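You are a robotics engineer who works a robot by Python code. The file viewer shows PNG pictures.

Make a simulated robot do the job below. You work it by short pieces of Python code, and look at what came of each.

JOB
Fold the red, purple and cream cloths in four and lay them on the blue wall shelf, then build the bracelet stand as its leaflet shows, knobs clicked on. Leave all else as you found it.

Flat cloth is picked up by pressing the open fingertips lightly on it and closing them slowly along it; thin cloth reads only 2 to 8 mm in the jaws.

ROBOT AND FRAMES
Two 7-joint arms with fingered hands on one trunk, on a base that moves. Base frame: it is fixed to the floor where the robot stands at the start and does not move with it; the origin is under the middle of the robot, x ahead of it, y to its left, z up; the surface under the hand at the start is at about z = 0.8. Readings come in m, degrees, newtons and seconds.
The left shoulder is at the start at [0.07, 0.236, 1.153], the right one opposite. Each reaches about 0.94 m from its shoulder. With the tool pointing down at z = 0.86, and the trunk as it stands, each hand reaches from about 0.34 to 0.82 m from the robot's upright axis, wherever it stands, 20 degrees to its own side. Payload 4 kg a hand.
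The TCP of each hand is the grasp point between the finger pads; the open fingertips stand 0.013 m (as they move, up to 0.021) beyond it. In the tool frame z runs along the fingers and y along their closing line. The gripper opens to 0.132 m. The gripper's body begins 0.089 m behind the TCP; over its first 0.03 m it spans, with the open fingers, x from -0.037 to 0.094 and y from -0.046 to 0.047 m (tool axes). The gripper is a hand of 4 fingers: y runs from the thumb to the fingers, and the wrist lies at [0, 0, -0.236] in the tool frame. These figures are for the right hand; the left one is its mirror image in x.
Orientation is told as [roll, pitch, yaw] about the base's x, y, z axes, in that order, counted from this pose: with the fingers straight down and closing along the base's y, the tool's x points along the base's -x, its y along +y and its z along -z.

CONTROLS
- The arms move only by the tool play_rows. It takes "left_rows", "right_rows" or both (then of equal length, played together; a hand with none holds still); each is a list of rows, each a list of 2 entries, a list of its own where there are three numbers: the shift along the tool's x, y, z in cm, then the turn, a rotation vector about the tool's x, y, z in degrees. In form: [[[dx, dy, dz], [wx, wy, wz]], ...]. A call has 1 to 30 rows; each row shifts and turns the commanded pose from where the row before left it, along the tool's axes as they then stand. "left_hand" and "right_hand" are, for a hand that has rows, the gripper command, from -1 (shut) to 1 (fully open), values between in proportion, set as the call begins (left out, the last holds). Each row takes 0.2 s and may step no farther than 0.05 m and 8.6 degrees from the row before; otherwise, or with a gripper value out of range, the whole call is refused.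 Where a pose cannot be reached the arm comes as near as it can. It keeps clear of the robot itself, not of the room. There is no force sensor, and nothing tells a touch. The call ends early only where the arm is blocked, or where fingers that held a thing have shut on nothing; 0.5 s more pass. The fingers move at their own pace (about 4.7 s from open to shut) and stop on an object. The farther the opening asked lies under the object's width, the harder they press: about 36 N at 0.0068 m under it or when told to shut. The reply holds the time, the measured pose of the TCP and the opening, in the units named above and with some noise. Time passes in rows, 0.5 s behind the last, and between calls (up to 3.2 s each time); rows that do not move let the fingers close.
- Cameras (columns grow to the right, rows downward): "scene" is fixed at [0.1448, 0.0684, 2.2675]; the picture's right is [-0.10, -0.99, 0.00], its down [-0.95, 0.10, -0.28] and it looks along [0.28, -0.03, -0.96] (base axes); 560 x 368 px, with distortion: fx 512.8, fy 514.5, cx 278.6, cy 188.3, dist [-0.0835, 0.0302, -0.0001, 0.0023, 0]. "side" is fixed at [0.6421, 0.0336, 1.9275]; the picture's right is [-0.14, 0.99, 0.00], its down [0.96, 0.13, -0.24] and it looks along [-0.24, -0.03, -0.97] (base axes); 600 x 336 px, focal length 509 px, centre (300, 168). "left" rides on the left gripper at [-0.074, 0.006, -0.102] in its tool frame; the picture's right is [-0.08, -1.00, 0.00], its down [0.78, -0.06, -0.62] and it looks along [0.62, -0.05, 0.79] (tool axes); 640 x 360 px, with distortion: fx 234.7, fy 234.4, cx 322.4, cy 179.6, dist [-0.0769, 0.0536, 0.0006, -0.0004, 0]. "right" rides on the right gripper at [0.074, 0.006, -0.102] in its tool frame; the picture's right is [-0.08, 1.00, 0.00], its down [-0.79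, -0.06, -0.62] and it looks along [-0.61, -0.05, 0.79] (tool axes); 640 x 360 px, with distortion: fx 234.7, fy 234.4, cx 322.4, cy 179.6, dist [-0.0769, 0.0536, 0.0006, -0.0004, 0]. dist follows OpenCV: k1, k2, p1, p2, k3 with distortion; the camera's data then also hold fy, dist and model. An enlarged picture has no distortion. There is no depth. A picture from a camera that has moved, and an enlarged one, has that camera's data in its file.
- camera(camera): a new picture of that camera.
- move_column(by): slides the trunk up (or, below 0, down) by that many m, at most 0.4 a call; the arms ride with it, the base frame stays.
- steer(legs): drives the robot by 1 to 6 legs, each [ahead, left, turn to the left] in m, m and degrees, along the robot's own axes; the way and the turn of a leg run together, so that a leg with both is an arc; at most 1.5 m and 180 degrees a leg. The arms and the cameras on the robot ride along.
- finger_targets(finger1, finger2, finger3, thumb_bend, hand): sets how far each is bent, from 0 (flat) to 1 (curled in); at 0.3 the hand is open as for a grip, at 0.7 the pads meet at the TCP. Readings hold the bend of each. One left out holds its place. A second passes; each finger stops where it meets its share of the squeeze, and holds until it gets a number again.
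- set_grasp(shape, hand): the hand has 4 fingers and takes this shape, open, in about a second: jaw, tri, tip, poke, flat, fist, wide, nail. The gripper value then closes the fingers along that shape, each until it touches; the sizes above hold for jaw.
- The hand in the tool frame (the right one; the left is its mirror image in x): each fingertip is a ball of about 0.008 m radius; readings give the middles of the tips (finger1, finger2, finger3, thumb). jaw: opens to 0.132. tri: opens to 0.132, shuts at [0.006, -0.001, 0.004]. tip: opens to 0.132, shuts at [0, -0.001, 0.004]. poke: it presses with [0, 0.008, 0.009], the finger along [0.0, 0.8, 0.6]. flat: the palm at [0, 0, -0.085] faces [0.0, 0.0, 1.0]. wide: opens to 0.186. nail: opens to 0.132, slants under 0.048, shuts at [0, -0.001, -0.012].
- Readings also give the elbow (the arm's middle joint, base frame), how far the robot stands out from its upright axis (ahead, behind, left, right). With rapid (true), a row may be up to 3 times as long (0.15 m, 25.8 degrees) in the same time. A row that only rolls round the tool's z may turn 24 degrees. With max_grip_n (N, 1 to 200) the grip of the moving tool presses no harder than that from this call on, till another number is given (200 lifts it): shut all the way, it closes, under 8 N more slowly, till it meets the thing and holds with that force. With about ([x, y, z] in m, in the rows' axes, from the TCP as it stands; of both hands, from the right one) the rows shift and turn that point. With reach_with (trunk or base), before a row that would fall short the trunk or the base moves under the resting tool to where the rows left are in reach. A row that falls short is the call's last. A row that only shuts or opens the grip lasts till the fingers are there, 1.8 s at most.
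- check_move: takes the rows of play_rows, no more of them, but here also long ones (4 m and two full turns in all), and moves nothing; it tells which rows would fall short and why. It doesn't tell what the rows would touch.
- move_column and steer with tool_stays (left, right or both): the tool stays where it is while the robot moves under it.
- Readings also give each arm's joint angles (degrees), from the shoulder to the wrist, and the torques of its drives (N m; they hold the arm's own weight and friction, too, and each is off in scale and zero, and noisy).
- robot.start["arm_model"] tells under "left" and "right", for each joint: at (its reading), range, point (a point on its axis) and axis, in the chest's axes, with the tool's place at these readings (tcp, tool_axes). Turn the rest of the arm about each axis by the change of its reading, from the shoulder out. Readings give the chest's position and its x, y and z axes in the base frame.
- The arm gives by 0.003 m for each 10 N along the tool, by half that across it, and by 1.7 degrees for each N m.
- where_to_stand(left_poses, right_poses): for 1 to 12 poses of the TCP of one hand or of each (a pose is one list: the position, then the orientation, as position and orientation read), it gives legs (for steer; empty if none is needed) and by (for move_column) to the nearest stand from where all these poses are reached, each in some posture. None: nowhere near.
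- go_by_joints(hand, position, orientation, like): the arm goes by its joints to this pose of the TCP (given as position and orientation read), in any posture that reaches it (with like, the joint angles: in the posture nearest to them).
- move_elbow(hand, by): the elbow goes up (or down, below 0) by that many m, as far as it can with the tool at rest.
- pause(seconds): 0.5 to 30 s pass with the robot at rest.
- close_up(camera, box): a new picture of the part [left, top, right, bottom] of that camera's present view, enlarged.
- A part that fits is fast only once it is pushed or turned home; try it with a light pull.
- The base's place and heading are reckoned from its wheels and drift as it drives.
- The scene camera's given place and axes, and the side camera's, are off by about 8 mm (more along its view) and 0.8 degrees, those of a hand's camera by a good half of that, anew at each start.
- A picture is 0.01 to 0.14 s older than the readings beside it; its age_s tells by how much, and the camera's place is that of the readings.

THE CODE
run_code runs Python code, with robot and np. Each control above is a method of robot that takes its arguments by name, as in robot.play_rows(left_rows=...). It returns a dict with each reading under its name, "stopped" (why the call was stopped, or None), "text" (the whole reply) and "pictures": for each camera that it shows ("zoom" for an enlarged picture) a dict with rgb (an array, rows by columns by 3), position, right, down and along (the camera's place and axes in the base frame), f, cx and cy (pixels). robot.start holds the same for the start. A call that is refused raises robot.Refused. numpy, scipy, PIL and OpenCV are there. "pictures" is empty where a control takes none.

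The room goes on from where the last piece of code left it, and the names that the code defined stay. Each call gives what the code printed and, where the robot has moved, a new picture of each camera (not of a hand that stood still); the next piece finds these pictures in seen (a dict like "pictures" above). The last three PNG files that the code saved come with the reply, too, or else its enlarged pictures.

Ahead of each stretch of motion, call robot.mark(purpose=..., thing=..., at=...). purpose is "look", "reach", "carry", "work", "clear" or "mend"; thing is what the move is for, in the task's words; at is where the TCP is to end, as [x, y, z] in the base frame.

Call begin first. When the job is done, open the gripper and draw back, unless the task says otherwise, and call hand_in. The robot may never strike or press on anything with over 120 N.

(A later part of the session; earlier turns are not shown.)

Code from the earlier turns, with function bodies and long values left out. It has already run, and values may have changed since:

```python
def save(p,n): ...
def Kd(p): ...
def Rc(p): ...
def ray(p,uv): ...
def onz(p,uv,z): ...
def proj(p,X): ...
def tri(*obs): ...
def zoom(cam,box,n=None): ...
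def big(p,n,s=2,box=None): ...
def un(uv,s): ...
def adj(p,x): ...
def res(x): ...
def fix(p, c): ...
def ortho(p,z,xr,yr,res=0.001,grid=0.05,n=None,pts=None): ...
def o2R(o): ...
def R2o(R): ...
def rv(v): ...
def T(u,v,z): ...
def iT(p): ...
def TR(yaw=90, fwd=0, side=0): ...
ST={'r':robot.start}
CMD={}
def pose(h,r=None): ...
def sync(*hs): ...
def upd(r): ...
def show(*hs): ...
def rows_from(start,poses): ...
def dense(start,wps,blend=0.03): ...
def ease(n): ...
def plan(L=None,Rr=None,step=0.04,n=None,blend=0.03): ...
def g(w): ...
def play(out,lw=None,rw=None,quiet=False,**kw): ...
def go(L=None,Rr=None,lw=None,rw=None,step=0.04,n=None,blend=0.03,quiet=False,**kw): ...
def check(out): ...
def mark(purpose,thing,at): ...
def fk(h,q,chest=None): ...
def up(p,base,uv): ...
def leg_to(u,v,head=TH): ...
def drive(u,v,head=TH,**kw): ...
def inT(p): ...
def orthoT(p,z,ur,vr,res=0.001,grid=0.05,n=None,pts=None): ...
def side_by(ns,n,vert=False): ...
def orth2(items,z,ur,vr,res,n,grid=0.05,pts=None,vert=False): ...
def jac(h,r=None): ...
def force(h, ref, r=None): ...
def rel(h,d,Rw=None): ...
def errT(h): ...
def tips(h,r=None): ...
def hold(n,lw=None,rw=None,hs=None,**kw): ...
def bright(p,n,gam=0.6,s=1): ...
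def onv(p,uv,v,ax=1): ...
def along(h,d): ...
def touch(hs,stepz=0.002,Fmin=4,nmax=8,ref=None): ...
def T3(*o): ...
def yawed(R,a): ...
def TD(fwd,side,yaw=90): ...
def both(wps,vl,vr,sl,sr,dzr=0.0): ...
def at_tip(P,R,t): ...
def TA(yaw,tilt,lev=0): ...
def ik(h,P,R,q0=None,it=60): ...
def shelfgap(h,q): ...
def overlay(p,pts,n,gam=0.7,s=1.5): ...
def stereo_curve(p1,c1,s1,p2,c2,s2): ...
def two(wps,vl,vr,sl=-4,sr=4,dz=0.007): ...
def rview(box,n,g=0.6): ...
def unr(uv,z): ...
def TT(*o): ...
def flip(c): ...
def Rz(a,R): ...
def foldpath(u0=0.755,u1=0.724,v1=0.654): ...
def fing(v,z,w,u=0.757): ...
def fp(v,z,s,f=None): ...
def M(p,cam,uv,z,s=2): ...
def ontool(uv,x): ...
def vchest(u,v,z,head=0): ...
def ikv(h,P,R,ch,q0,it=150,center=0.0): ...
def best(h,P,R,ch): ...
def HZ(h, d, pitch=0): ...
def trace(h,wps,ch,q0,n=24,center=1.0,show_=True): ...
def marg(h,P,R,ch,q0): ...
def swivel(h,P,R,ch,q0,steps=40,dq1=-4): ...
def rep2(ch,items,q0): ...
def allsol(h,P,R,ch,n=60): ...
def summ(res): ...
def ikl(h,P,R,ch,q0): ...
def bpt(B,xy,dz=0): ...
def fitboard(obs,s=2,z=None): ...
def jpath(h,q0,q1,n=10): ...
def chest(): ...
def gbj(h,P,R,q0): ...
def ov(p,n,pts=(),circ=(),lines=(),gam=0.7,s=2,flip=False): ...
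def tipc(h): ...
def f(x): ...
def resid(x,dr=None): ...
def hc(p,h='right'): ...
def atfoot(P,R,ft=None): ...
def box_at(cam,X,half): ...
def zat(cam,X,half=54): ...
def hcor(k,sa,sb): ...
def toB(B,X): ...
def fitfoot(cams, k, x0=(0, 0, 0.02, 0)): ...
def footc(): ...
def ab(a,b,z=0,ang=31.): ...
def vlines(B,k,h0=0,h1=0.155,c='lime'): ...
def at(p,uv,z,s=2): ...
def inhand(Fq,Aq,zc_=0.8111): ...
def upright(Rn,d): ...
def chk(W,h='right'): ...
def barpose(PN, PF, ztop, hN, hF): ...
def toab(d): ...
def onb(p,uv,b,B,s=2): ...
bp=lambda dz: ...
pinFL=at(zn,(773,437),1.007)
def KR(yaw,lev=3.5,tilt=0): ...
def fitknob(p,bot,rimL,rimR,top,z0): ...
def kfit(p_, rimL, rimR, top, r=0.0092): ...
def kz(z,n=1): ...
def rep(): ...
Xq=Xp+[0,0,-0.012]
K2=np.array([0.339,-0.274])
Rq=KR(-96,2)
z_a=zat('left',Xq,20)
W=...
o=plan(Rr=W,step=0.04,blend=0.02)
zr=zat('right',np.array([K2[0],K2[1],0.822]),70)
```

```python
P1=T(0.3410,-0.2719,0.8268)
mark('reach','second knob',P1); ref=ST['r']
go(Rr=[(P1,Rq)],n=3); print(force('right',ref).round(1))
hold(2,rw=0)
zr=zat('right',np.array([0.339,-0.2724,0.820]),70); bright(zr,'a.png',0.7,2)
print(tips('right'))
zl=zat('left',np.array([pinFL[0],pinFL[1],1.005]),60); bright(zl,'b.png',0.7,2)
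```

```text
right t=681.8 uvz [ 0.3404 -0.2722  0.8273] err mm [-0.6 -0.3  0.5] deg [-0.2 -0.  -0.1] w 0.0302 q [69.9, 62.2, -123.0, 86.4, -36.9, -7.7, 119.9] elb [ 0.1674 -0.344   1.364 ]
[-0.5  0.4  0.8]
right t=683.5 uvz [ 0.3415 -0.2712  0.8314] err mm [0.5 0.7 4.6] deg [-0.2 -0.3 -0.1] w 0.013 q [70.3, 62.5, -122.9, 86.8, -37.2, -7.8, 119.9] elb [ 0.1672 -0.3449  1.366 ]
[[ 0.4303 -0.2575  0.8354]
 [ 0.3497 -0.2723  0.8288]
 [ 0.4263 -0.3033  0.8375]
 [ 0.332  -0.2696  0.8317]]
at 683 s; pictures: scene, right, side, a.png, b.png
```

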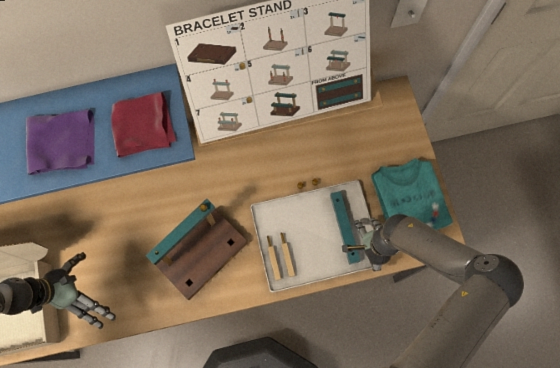

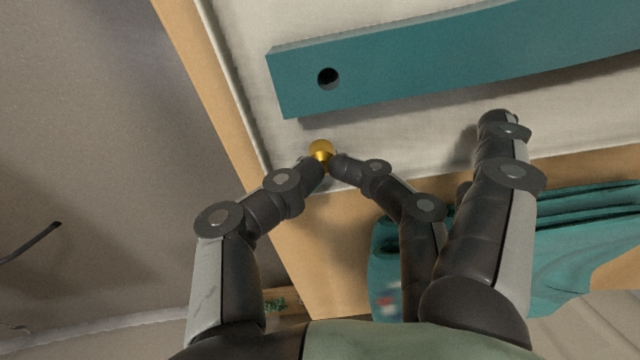

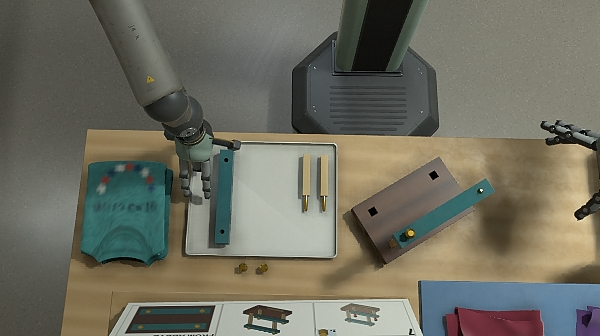

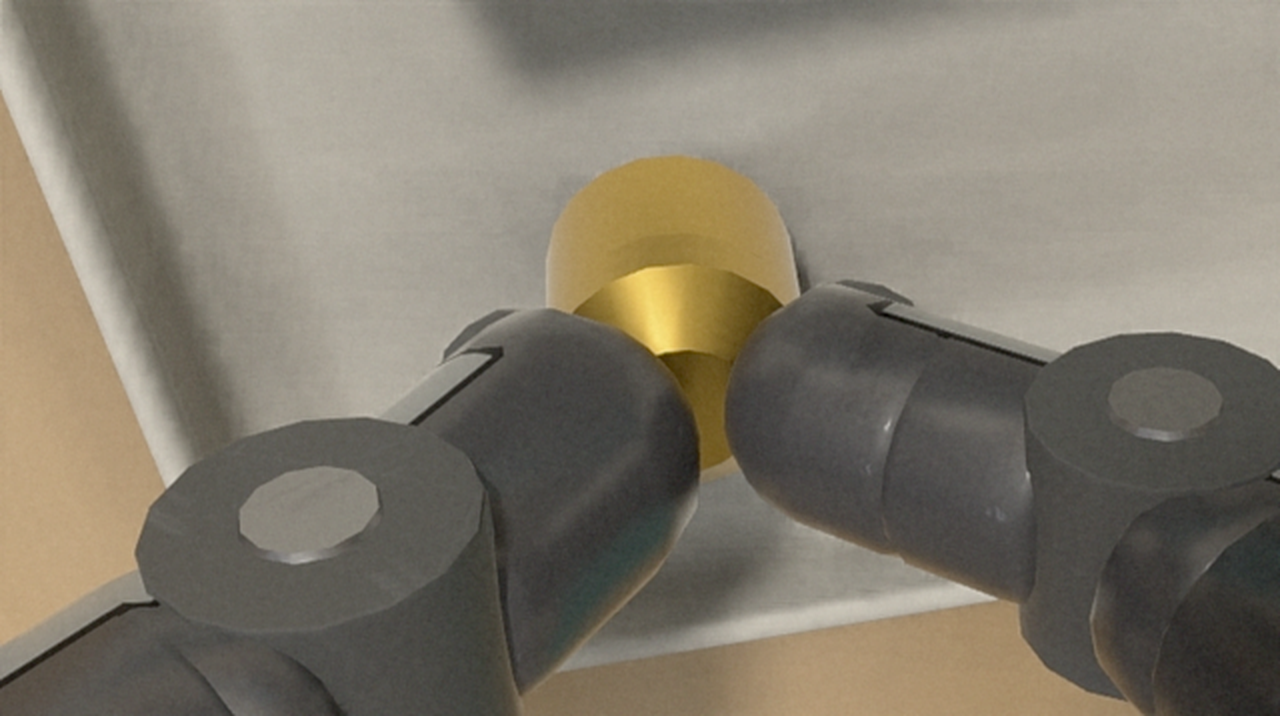

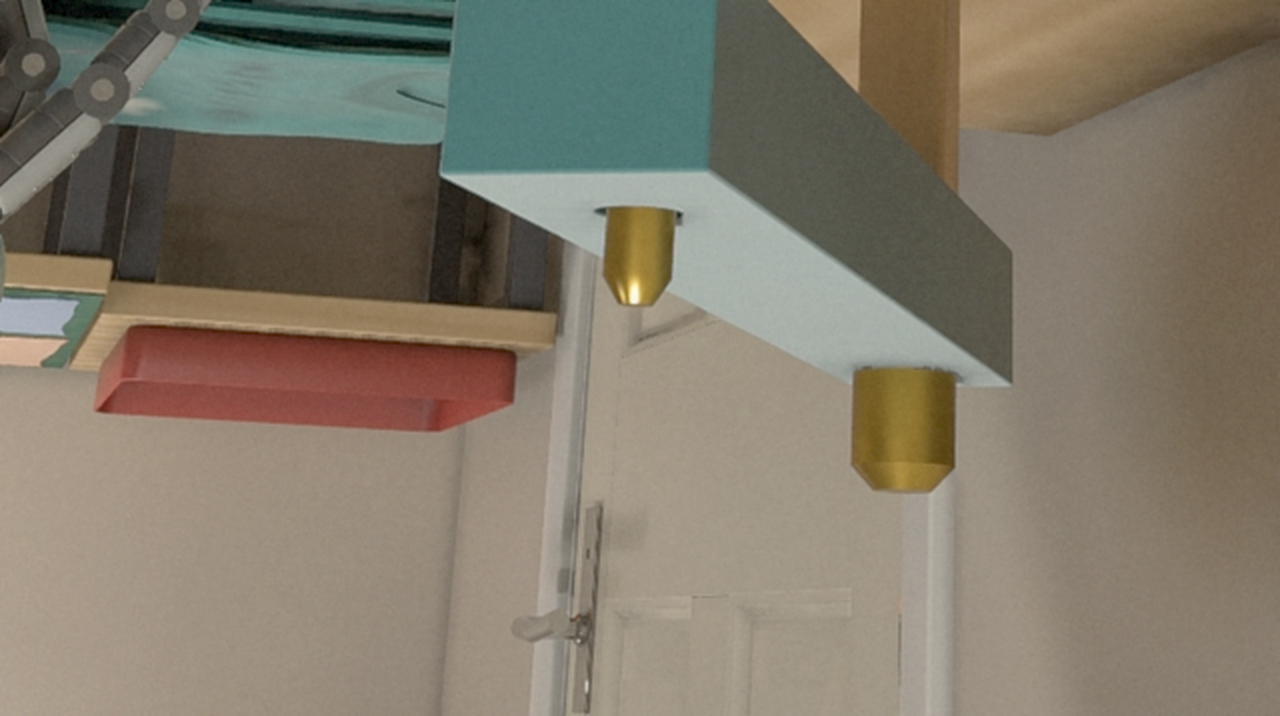

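```python
Rq=KR(-96,3.5)
P1=T(0.3410,-0.2719,0.8243)
mark('mend','second knob',P1)
go(Rr=[(T(0.3410,-0.2719,0.835),Rq)],n=1,quiet=True)
hold(4,rw=0.028,quiet=True)
zr=zat('right',np.array([0.339,-0.2724,0.820]),70); bright(zr,'a.png',0.7,2); show('right'); print(tips('right'))
```

```text
right t=685.9 uvz [ 0.3406 -0.272   0.8361] err mm [-0.4 -0.1  1.1] deg [-0.1  0.1 -0.1] w 0.0278 q [70.6, 64.2, -122.7, 88.9, -36.5, -9.4, 119.4] elb [ 0.1597 -0.35    1.3691]
[[ 0.4446 -0.26    0.8541]
 [ 0.3624 -0.2747  0.8325]
 [ 0.4364 -0.3054  0.8515]
 [ 0.3178 -0.2693  0.8304]]
at 686 s; pictures: scene, right, side, a.png
```

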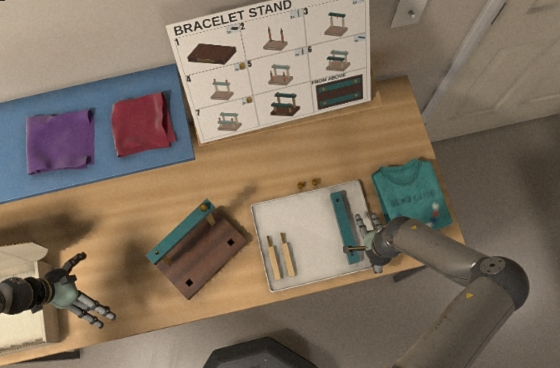

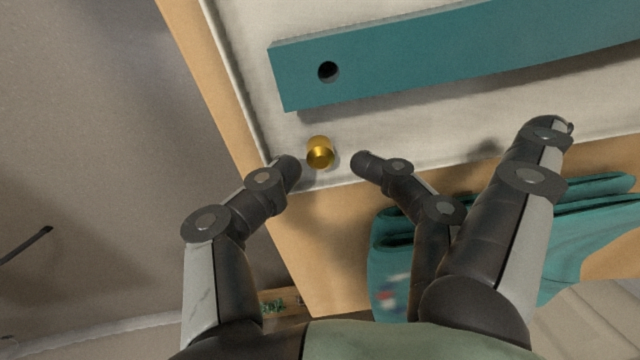

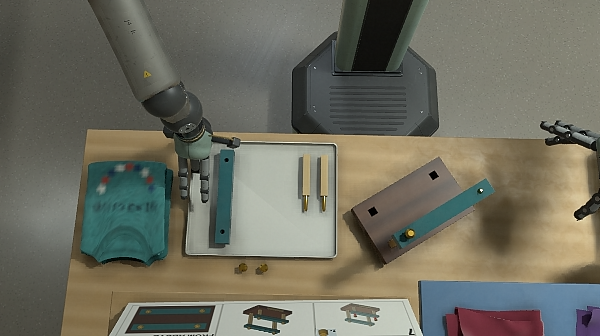

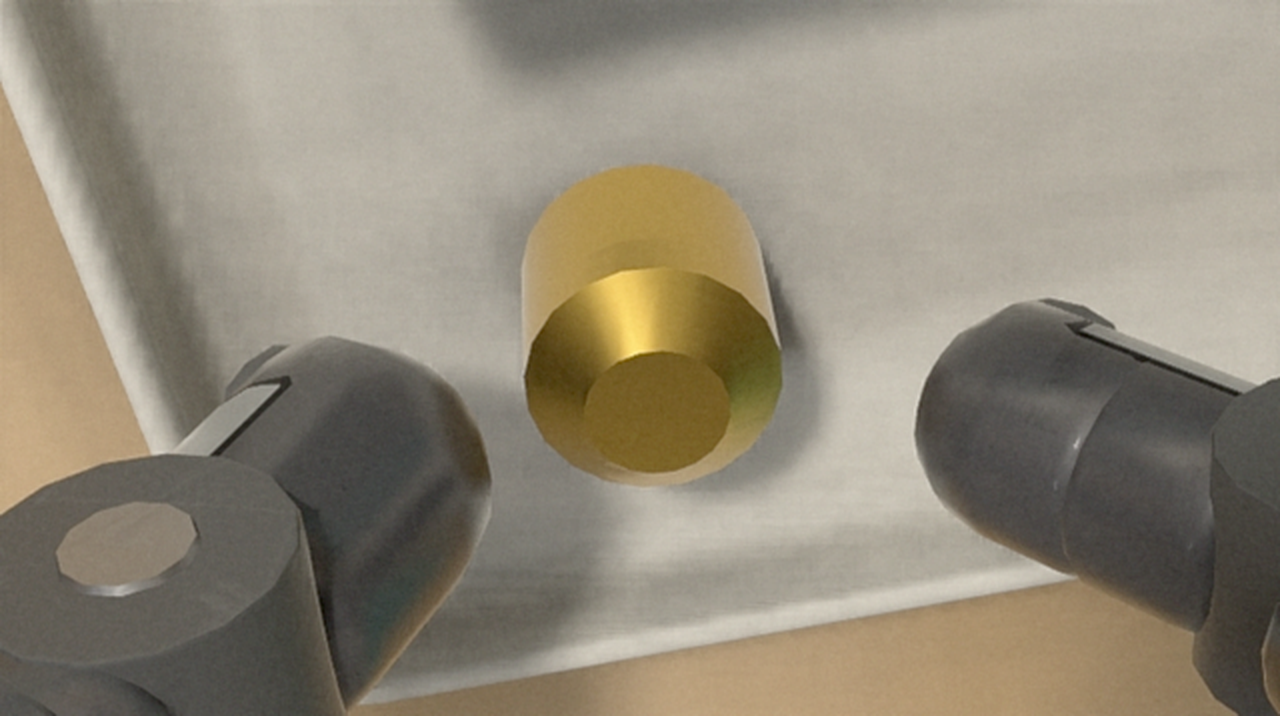

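```python
for z0 in(0.803,0.806,0.809): x=fitknob(zr,(644,164),(524,380),(783,373),(657,412),z0)
```

```text
0.803 [ 0.3375 -0.2746  0.0093  0.0147  0.0193] [ 0.  0.  0. -0. -0.  0.]
0.806 [ 0.3376 -0.2729  0.0091  0.0144  0.0189] [-0.  0.  0. -0. -0.  0.]
0.809 [ 0.3378 -0.2712  0.0089  0.0141  0.0185] [-0.  0.  0. -0. -0.  0.]
at 686 s; pictures: none, as the robot has not moved
```

```python
P1=T(0.3398,-0.2726,0.8238)
go(Rr=[(P1,Rq)],n=2)
hold(2,rw=0,max_grip_n=15)
zr=zat('right',np.array([0.338,-0.2728,0.819]),70); bright(zr,'a.png',0.7,2); print(tips('right'))
```

```text
right t=686.6 uvz [ 0.3397 -0.273   0.8251] err mm [-0.1 -0.4  1.3] deg [-0.1  0.1 -0.1] w 0.0278 q [68.9, 63.1, -122.6, 87.1, -35.0, -8.9, 119.2] elb [ 0.1619 -0.3474  1.3629]
right t=688.3 uvz [ 0.3396 -0.2729  0.8252] err mm [-0.2 -0.3  1.4] deg [-0.1  0.1 -0.1] w 0.0135 q [68.9, 63.1, -122.6, 87.1, -35.0, -9.0, 119.2] elb [ 0.1619 -0.3474  1.3629]
[[ 0.4306 -0.2585  0.8328]
 [ 0.3536 -0.2742  0.821 ]
 [ 0.4224 -0.3053  0.8317]
 [ 0.3247 -0.271   0.8213]]
at 688 s; pictures: scene, right, side, a.png
```

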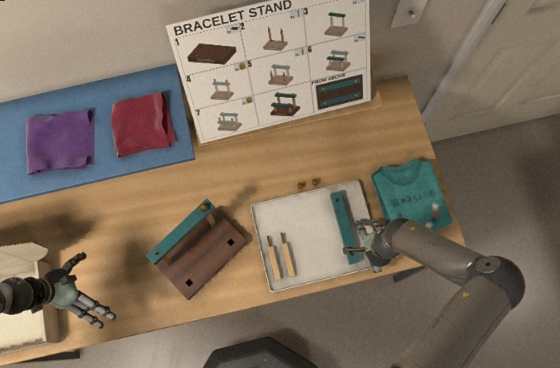

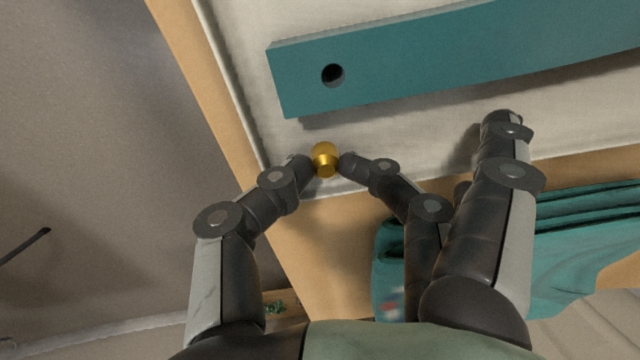

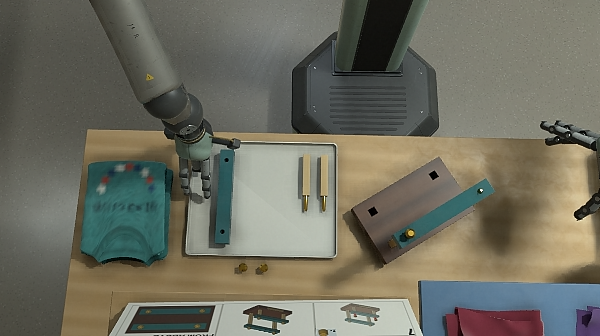

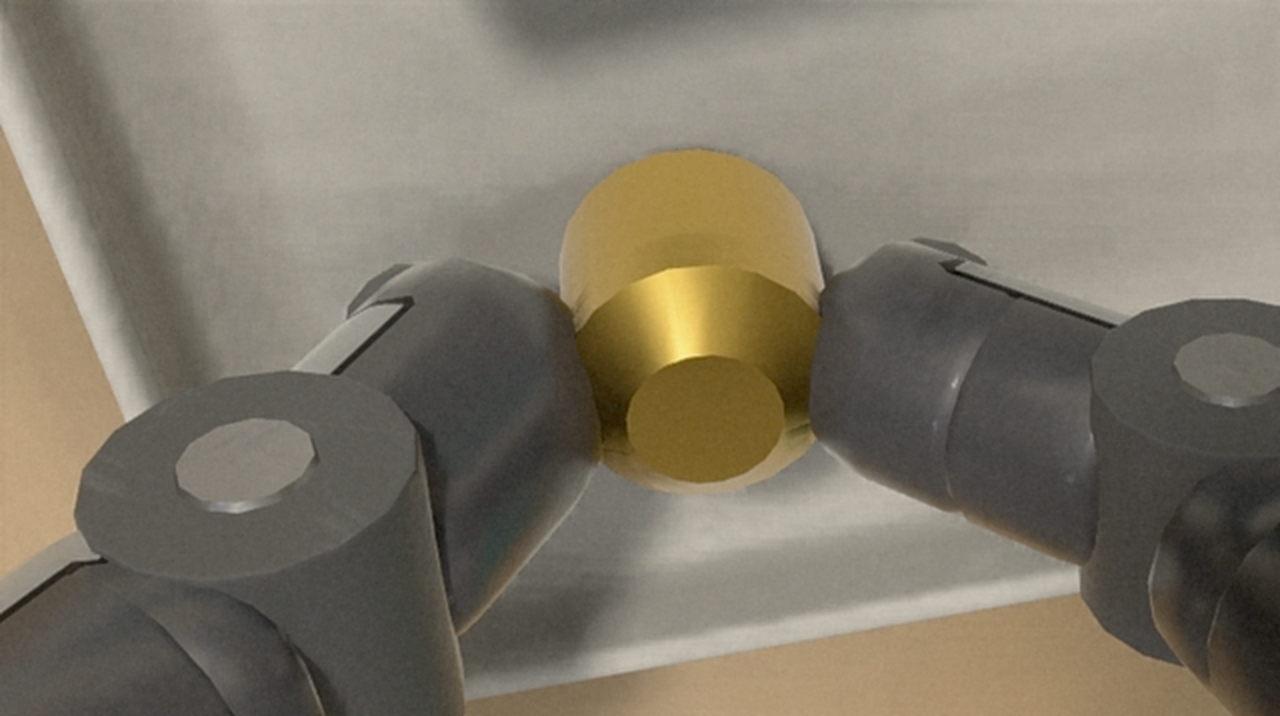

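```python
p,R=pose('right'); kb=R.T@(T(0.3387,-0.2728,0.8055)-p); print(kb)
Rp=KR(-35,3)
tgt=at_tip([pinFL[0],pinFL[1],1.007+0.009],Rp,kb); print(iT(tgt[0]))
mark('carry','second knob',tgt[0])
go(Rr=[rel('right',[0,0,0.009])],n=1)
zr=zat('right',np.array([0.338,-0.2728,0.827]),70); bright(zr,'a.png',0.7,2); print(tips('right'))
```

```text
[ 0.0001 -0.002   0.0196]
[0.4527 0.2836 1.0357]
right t=689.0 uvz [ 0.3389 -0.2726  0.8334] err mm [-0.9 -0.   0.6] deg [-0.1  0.1 -0. ] w 0.0135 q [69.9, 64.2, -122.3, 88.6, -36.2, -9.4, 119.1] elb [ 0.1586 -0.3499  1.3679]
[[ 0.425  -0.2593  0.8375]
 [ 0.3529 -0.2739  0.8292]
 [ 0.4145 -0.3034  0.8346]
 [ 0.324  -0.2708  0.8295]]
at 689 s; pictures: scene, right, side, a.png
```

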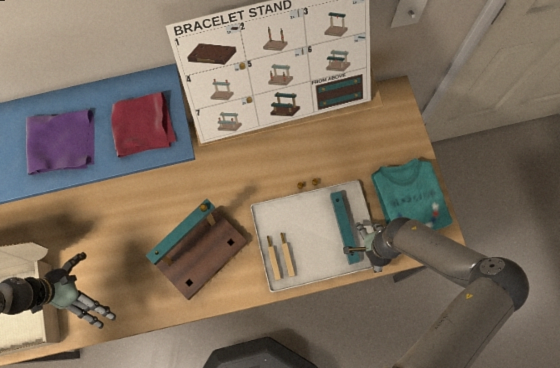

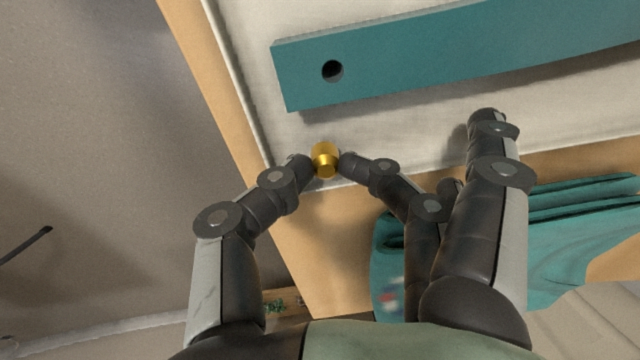

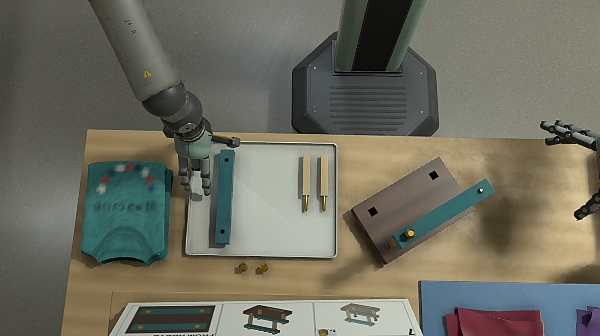

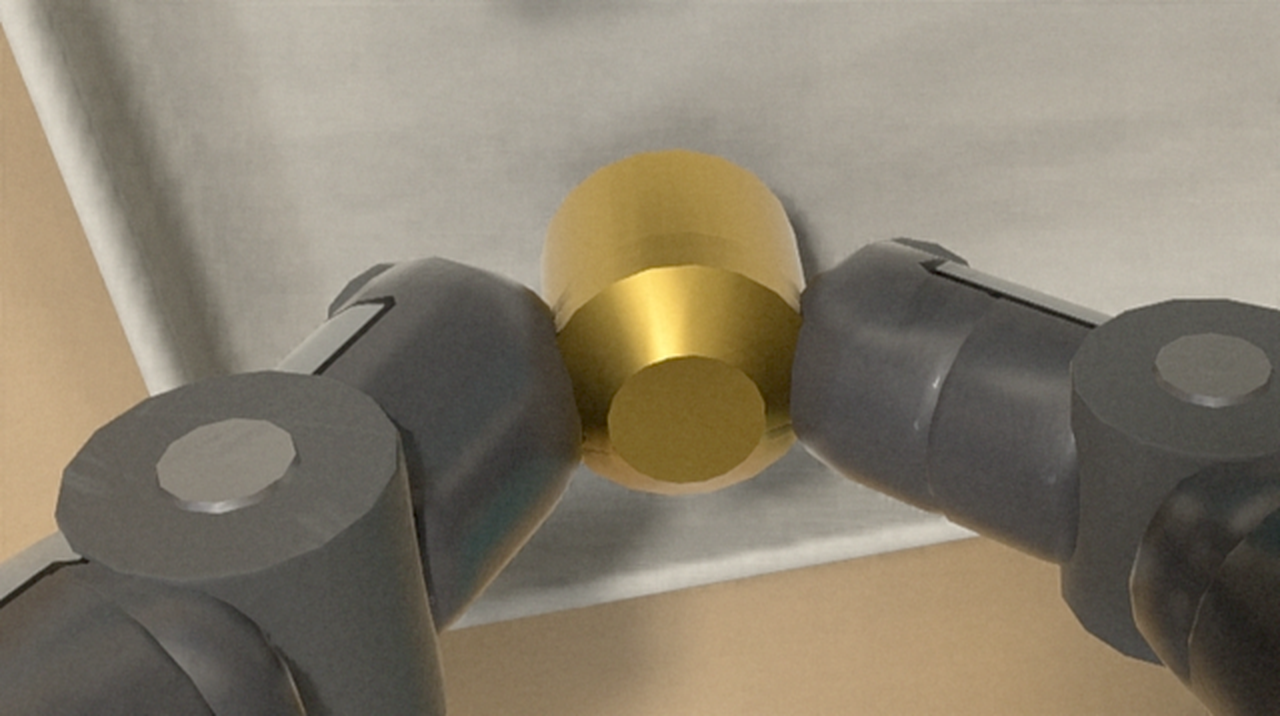

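```python
Rp=KR(-35,3.3)
tgt=at_tip([pinFL[0],pinFL[1],1.007+0.008],Rp,kb)
W=[(T(0.342,-0.268,0.875),Rq),(T(0.39,0.0,1.03),KR(-58,3.3)),(tgt[0]+T(-0.012,-0.04,0.012),KR(-38,3.3)),tgt]
o=plan(Rr=W,step=0.04,blend=0.03); c=check(o)
if 'every row' in str(c): play(o)
Xp=np.array([pinFL[0],pinFL[1],1.012])
zr=zat('right',Xp,60); bright(zr,'a.png',0.7,2)
zl=zat('left',Xp,48); bright(zl,'b.png',0.7,2)
```

```text
every row is in reach
right fingertips at the last pose, as now bent (base frame): [[0.433, 0.421, 1.039], [0.421, 0.349, 1.031], [0.471, 0.394, 1.037], [0.407, 0.323, 1.031]]
right t=693.7 uvz [0.4523 0.2836 1.0348] err mm [-0.3  0.   0.1] deg [ 0.  -0.4 -0.1] w 0.0135 q [90.0, -5.3, -108.8, 73.2, -68.7, 3.4, 114.7] elb [0.343  0.0122 1.4349]
at 694 s; pictures: scene, right, side, a.png, b.png
```

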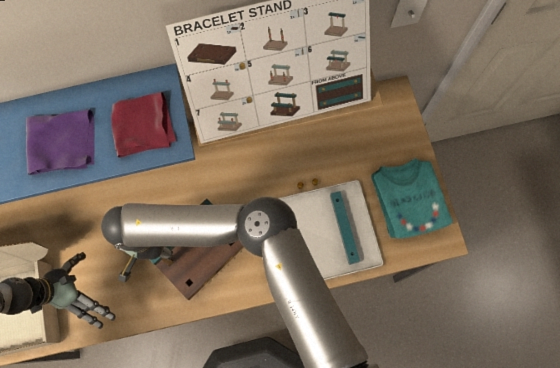

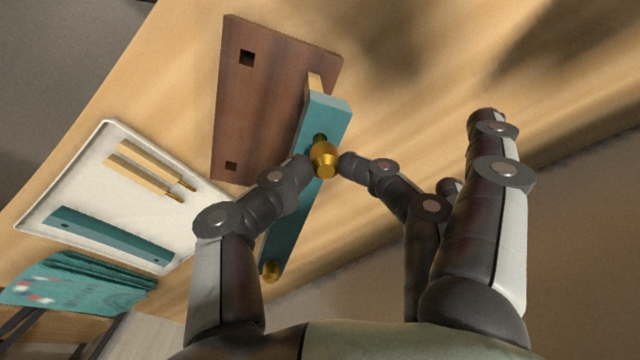

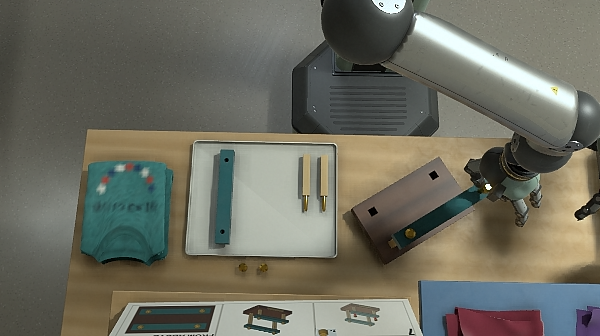

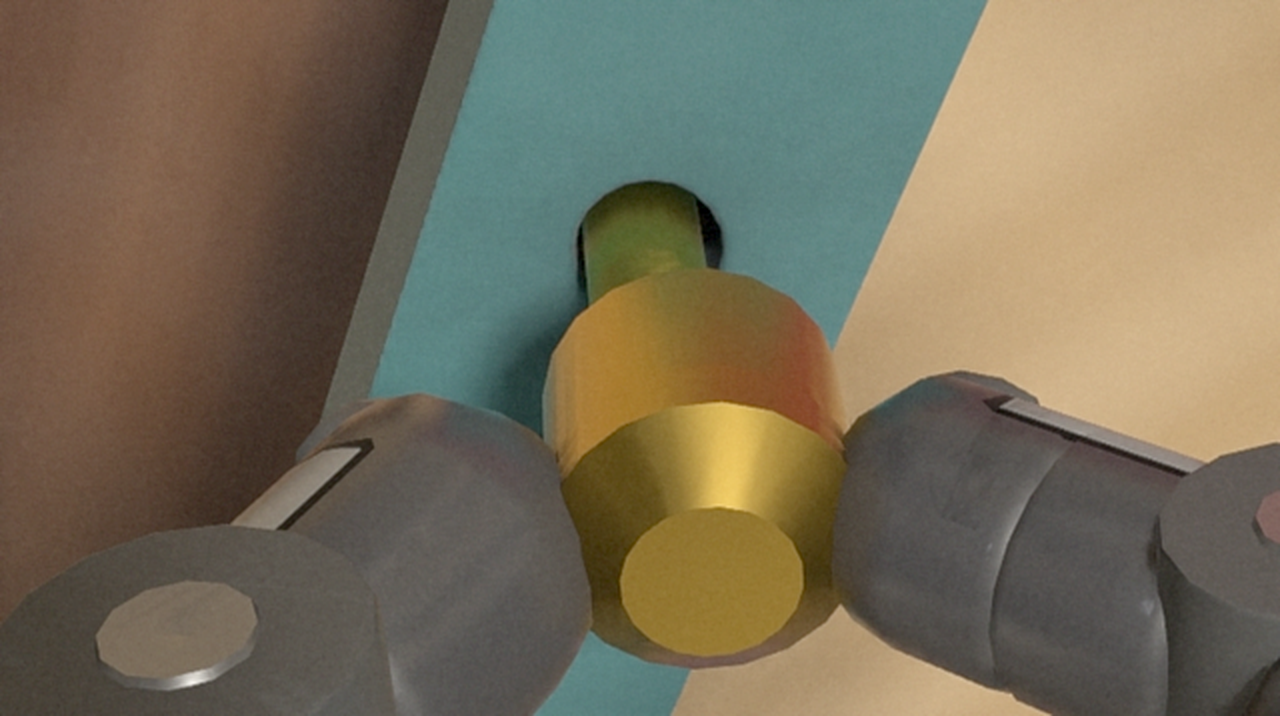

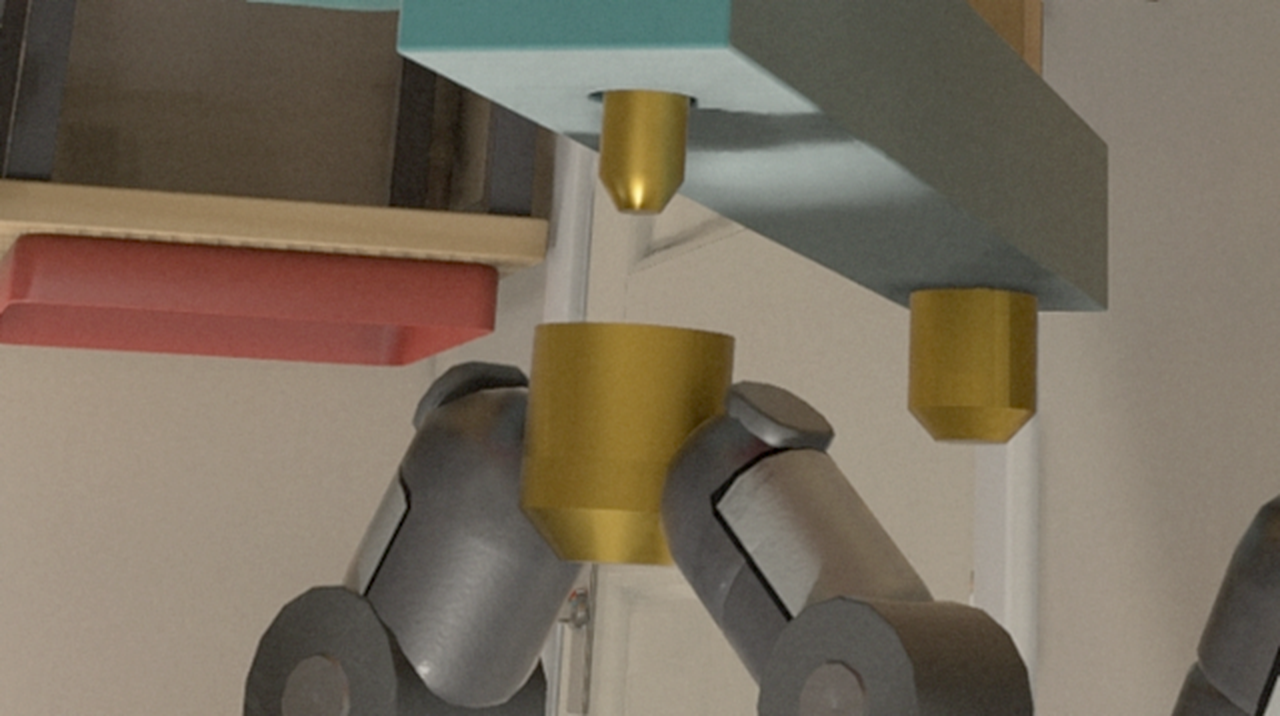

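```python
def koff(zr,pinnear,knear,gap,zb_,barpts):
    cam=iT(zr['position']); a=at(zr,pinnear,zb_); d=(cam-a)*[1,1,0]; d/=np.linalg.norm(d); pin=a-d*0.0041
    k=at(zr,knear,zb_+gap)-d*0.0091
    A,B,C=[at(zr,q,zb_) for q in barpts]; e=(B-A)/np.linalg.norm(B-A)
    print(zb_,pin.round(4),k.round(4),((k-pin)*1000).round(1),'bar w',np.linalg.norm(np.cross(C-A,e)).round(4))
for gap in(0.0205,0.0217): koff(zr,(640,182),(682,267),gap,0.9955,[(497,0),(373,395),(988,0)])
for uv in[(638,212),(635,328)]:
    o_,v=ray(zl,un(uv,2)); o_=iT(o_);v=iT(v); t=np.linalg.norm(pinFL[:2]-o_[:2])/np.linalg.norm(v[:2]); print((o_+v*t).round(4),np.degrees(np.arctan2(-v[1],-v[0])))
o_,v=ray(zl,un((645,100),2)); o_=iT(o_);v=iT(v); t=np.linalg.norm(pinFL[:2]-o_[:2])/np.linalg.norm(v[:2]); print((o_+v*t).round(4))
```

```text
0.9955 [0.4509 0.2823 0.9955] [0.4523 0.2837 1.016 ] [ 1.4  1.4 20.5] bar w 0.0298
0.9955 [0.4509 0.2823 0.9955] [0.4517 0.2841 1.0172] [ 0.8  1.7 21.7] bar w 0.0298
[0.4504 0.2824 0.9991] 103.75133466402708
[0.4509 0.2825 1.0092] 103.83490897821581
[0.4504 0.2824 0.989 ]
at 694 s; pictures: none, as the robot has not moved
```

```python
Pk=iT(CMD['right'][0])+np.array([0.0,-0.0022,0]); 
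mark('work','second knob',T(Pk[0],Pk[1],1.0146))
ref=ST['r']; Xq=Xp+[0,0,-0.012]
go(Rr=[(T(Pk[0],Pk[1],1.029),CMD['right'][1]),(T(Pk[0],Pk[1],1.0185),CMD['right'][1])],n=3,quiet=True,blend=0.002); rep()
z_a=zat('left',Xq,32); bright(z_a,'a.png',0.7,2)
if force('right',ref)[2]<5:
    go(Rr=[(T(Pk[0],Pk[1],1.0005),CMD['right'][1])],n=3,quiet=True,rw=0,max_grip_n=28); rep()
    z_b=zat('left',Xq,32); bright(z_b,'b.png',0.7,2)
```

```text
cmd 1.0185 meas [0.4516 0.2811 1.0187] F [-0.4 -0.   1.2] w 0.0135
cmd 1.0005 meas [0.4534 0.2826 1.0104] F [-0.   0.3 22. ] w 0.0157
at 696 s; pictures: scene, right, side, a.png, b.png
```

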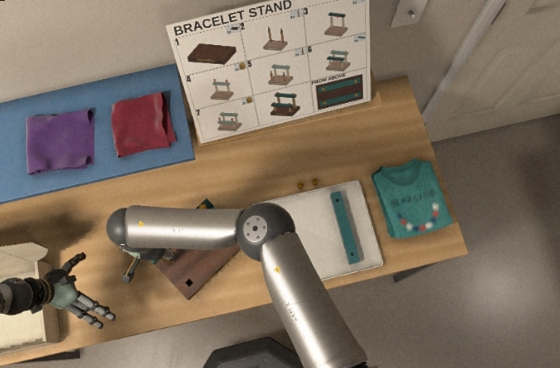

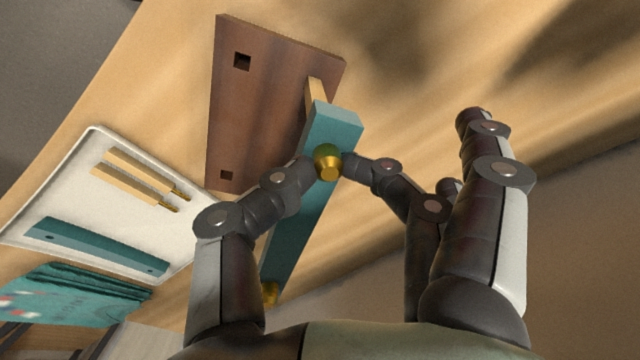

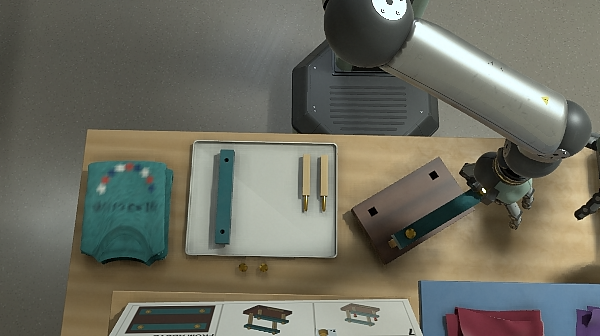

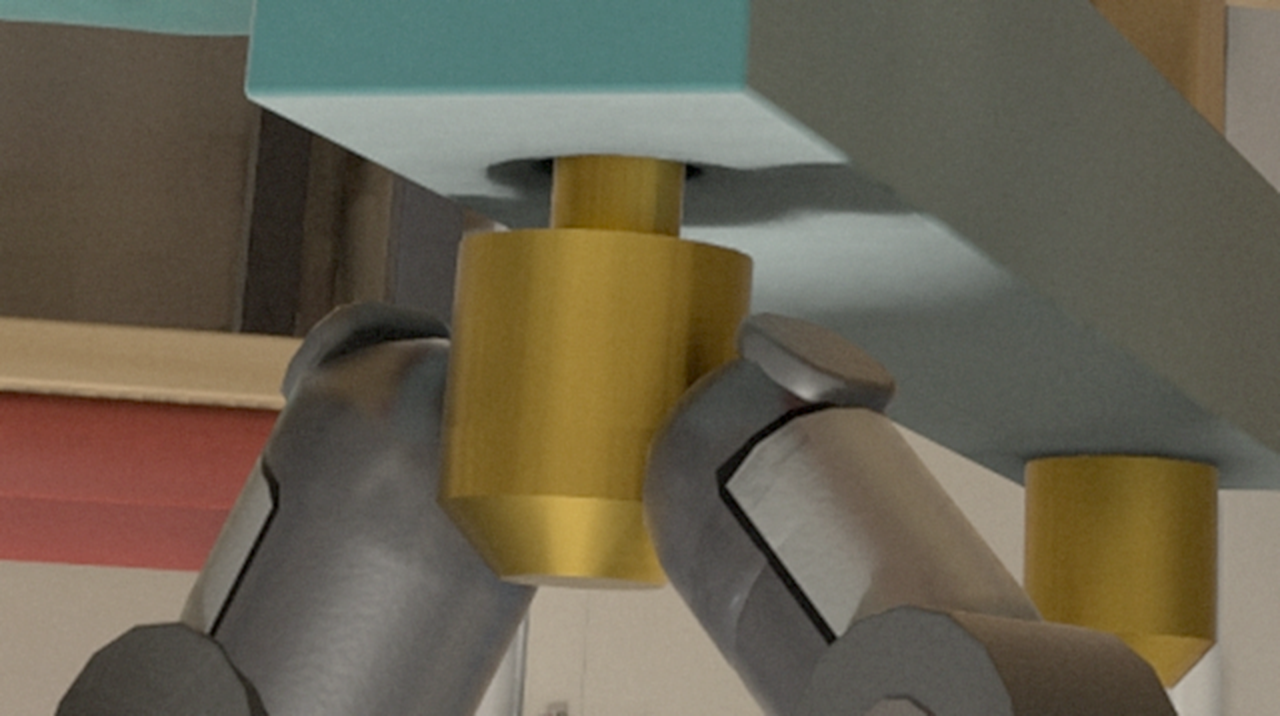

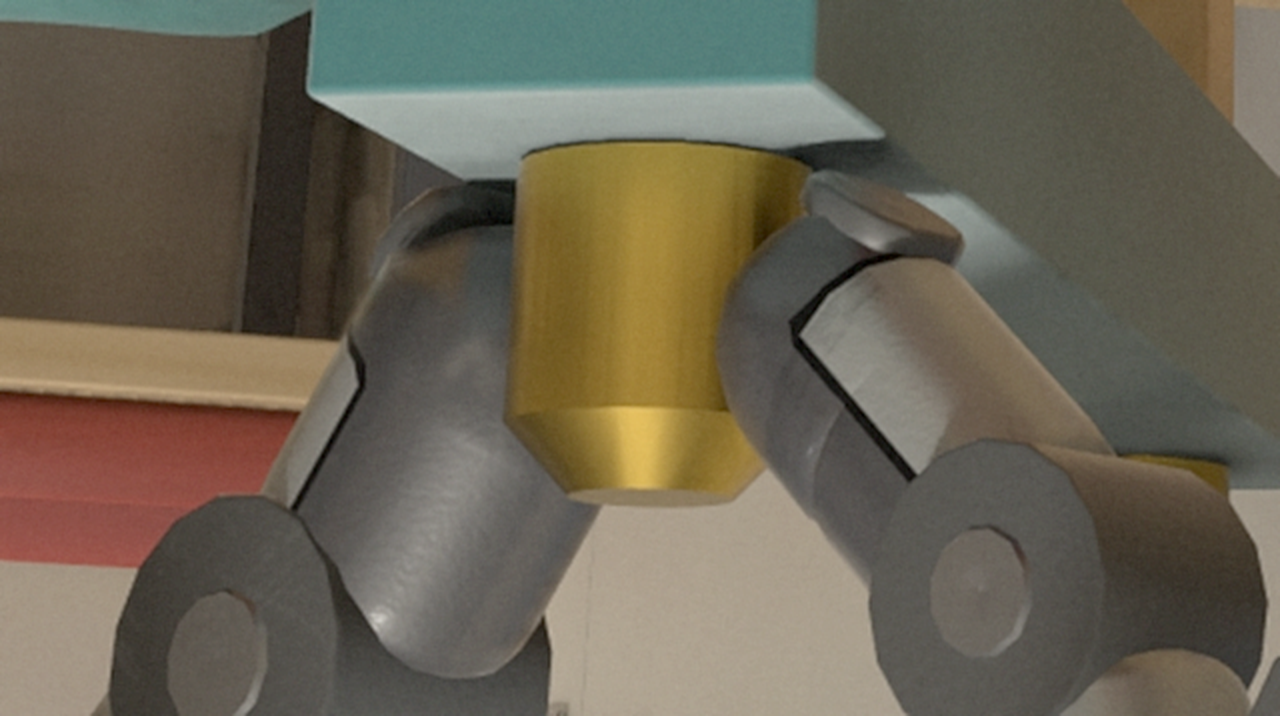

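```python
kz(1.0170,2); rep()
z_b=zat('left',Xq,32); bright(z_b,'b.png',0.7,2)
```

```text
cmd 1.0170 meas [0.4519 0.2808 1.0167] F [ 0.2 -1.  -2.5] w 0.0151
at 697 s; pictures: scene, right, side, b.png
```

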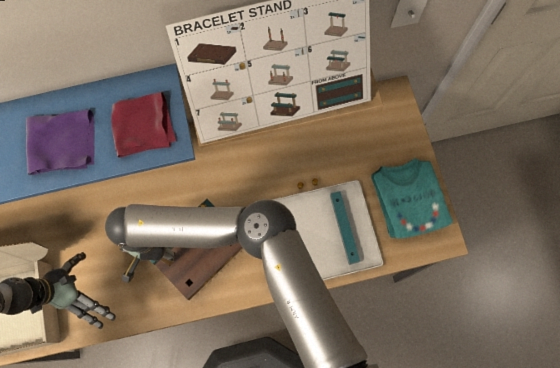

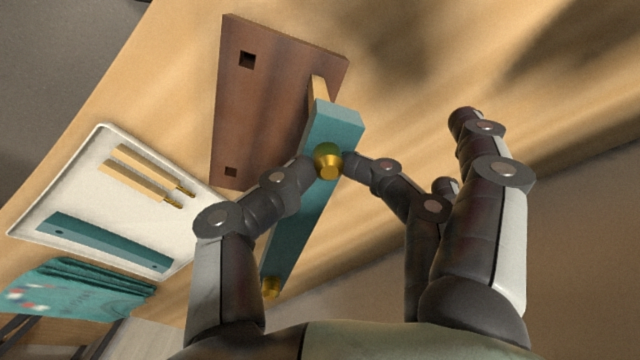

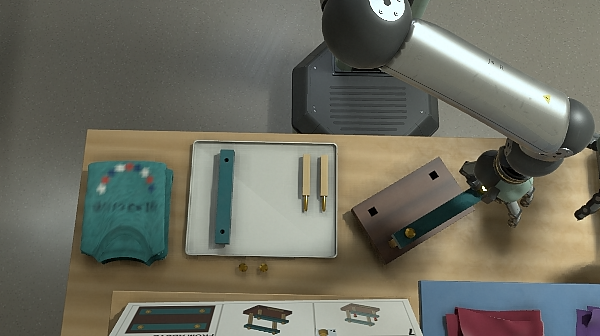

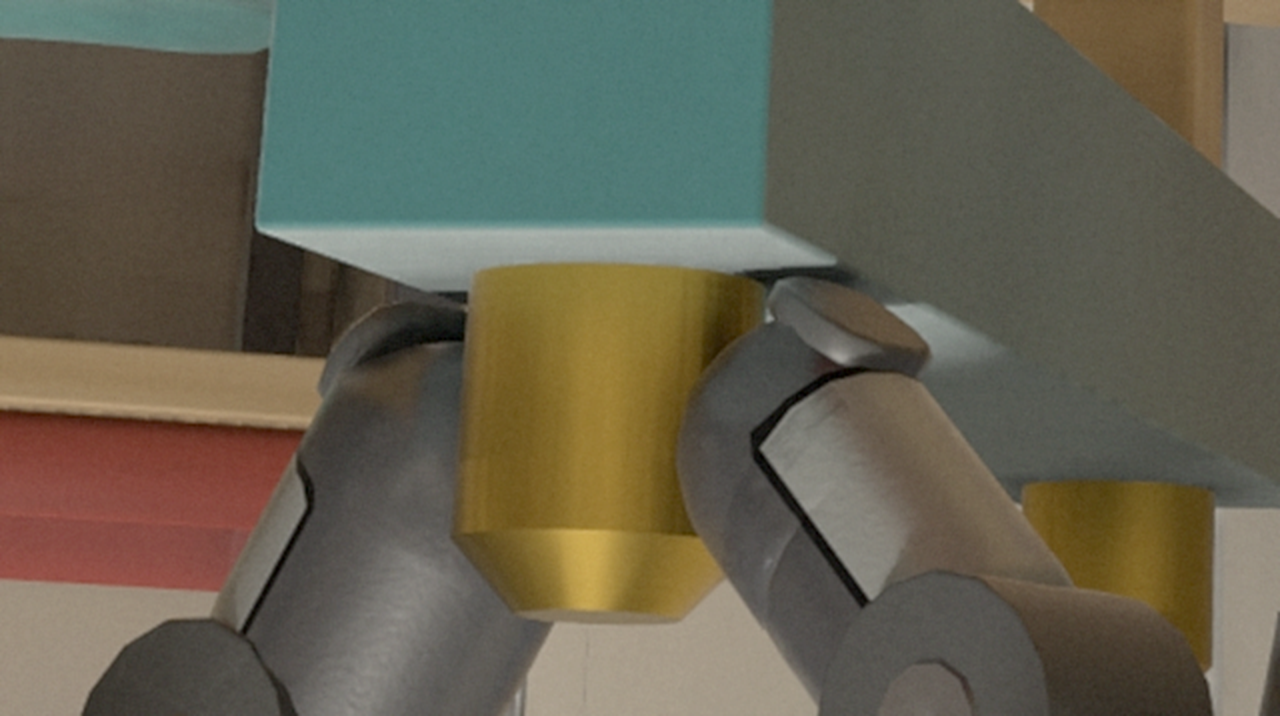

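```python
kz(1.0090,1); rep()
mark('clear','second knob',CMD['right'][0]+[0,0,0.035])
kz(1.0112,1) if force('right',ref)[2]>6 else None
r=upd(robot.set_grasp(shape='jaw',hand='right')); show('right')
z_b=zat('left',np.array([0.49,0.21,0.93]),150); bright(z_b,'b.png',0.7,2)
S1=np.array([0.396,-0.0415]); Rk=TR(180-0.5,0,0)
W=[(CMD['right'][0]+T(-0.003,-0.002,0.036),CMD['right'][1]),(T(0.385,0.19,1.03),TR(295,0,15)),(T(0.365,0.11,0.965),TR(250,5,32)),(T(0.375,0.03,0.92),TR(210,12,25)),(T(S1[0],S1[1],0.875),Rk),(T(S1[0],S1[1],0.842),Rk)]
o=plan(Rr=W,step=0.044,blend=0.03); print(len(o['right'])); c=check(o)
for p_,R_ in o['right']:
    print(iT(p_).round(3),'cam',iT(p_+R_@[0.10,0,-0.11]).round(2),'knuck',iT(p_+R_@[0.0,0.085,-0.02]).round(2),iT(p_+R_@[0.0,-0.085,-0.02]).round(2))
```

```text
cmd 1.0090 meas [0.4513 0.2815 1.0105] F [-0.2 -0.2  2.8] w 0.0143
right t=698.4 uvz [0.4521 0.2813 1.0085] err mm [-0.6 -0.  -0.5] deg [-0.2  0.  -0.1] w 0.1226 q [87.1, -5.8, -109.9, 70.8, -67.5, 2.1, 113.0] elb [0.3416 0.0157 1.4171]
25
right hand would fall short: row 20, 21, 22, 23 (row 20: joint 5, 7 at its end (1 is at the shoulder); short by 0.008 m and 4.0 degrees; another posture of the arm reaches the last pose; with reach_with the robot looks for a place from which the rows are in reach)
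right fingertips at the last pose, as now bent (base frame): [[0.429, -0.065, 0.837], [0.405, -0.063, 0.837], [0.383, -0.07, 0.838], [0.389, 0.079, 0.838]]
[0.451 0.281 1.024] cam [0.37 0.33 1.13] knuck [0.5  0.35 1.05] [0.4  0.21 1.04]
[0.443 0.27  1.043] cam [0.36 0.32 1.16] knuck [0.49 0.34 1.07] [0.39 0.2  1.06]
[0.429 0.25  1.04 ] cam [0.36 0.31 1.16] knuck [0.49 0.31 1.07] [0.37 0.19 1.05]
[0.414 0.23  1.037] cam [0.35 0.29 1.16] knuck [0.48 0.28 1.07] [0.35 0.17 1.05]
[0.4   0.21  1.033] cam [0.35 0.27 1.16] knuck [0.47 0.25 1.06] [0.33 0.16 1.04]
[0.386 0.191 1.029] cam [0.34 0.25 1.16] knuck [0.46 0.22 1.06] [0.31 0.15 1.04]
[0.382 0.178 1.02 ] cam [0.35 0.24 1.15] knuck [0.46 0.2  1.05] [0.3  0.15 1.03]
[0.379 0.166 1.011] cam [0.36 0.22 1.15] knuck [0.46 0.18 1.04] [0.3  0.14 1.02]
[0.376 0.154 1.001] cam [0.37 0.2  1.14] knuck [0.46 0.15 1.02] [0.29 0.14 1.02]
[0.373 0.142 0.991] cam [0.37 0.18 1.13] knuck [0.46 0.13 1.01] [0.29 0.14 1.01]
[0.37  0.13  0.982] cam [0.38 0.17 1.13] knuck [0.45 0.11 1.  ] [0.29 0.13 1.  ]
[0.367 0.119 0.972] cam [0.39 0.15 1.12] knuck [0.45 0.09 0.98] [0.28 0.13 1.  ]
[0.366 0.106 0.963] cam [0.39 0.12 1.11] knuck [0.44 0.06 0.97] [0.29 0.13 0.99]
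[0.367 0.091 0.954] cam [0.4  0.11 1.1 ] knuck [0.44 0.04 0.96] [0.29 0.12 0.98]
[0.369 0.077 0.946] cam [0.41 0.09 1.09] knuck [0.43 0.02 0.95] [0.3  0.12 0.98]
[0.371 0.062 0.938] cam [0.42 0.07 1.08] knuck [ 0.43 -0.    0.94] [0.31 0.11 0.97]
[0.373 0.047 0.93 ] cam [0.43 0.05 1.07] knuck [ 0.42 -0.03  0.93] [0.32 0.1  0.97]
[0.375 0.033 0.922] cam [0.44 0.03 1.06] knuck [ 0.41 -0.04  0.92] [0.33 0.09 0.96]
[0.378 0.019 0.913] cam [0.45 0.01 1.05] knuck [ 0.41 -0.06  0.91] [0.34 0.09 0.95]
[0.382 0.006 0.905] cam [0.46 0.   1.03] knuck [ 0.41 -0.08  0.91] [0.35 0.08 0.94]
[ 0.386 -0.008  0.896] cam [ 0.47 -0.01  1.02] knuck [ 0.4  -0.09  0.9 ] [0.36 0.07 0.93]
[ 0.39  -0.021  0.888] cam [ 0.48 -0.02  1.01] knuck [ 0.4  -0.11  0.9 ] [0.38 0.06 0.92]
[ 0.394 -0.035  0.879] cam [ 0.49 -0.03  0.99] knuck [ 0.4  -0.12  0.9 ] [0.39 0.05 0.9 ]
[ 0.396 -0.041  0.857] cam [ 0.5  -0.04  0.97] knuck [ 0.4  -0.13  0.88] [0.4  0.04 0.88]
[ 0.396 -0.041  0.842] cam [ 0.5  -0.04  0.95] knuck [ 0.4  -0.13  0.86] [0.4  0.04 0.86]
at 698 s; pictures: scene, right, side, b.png
```

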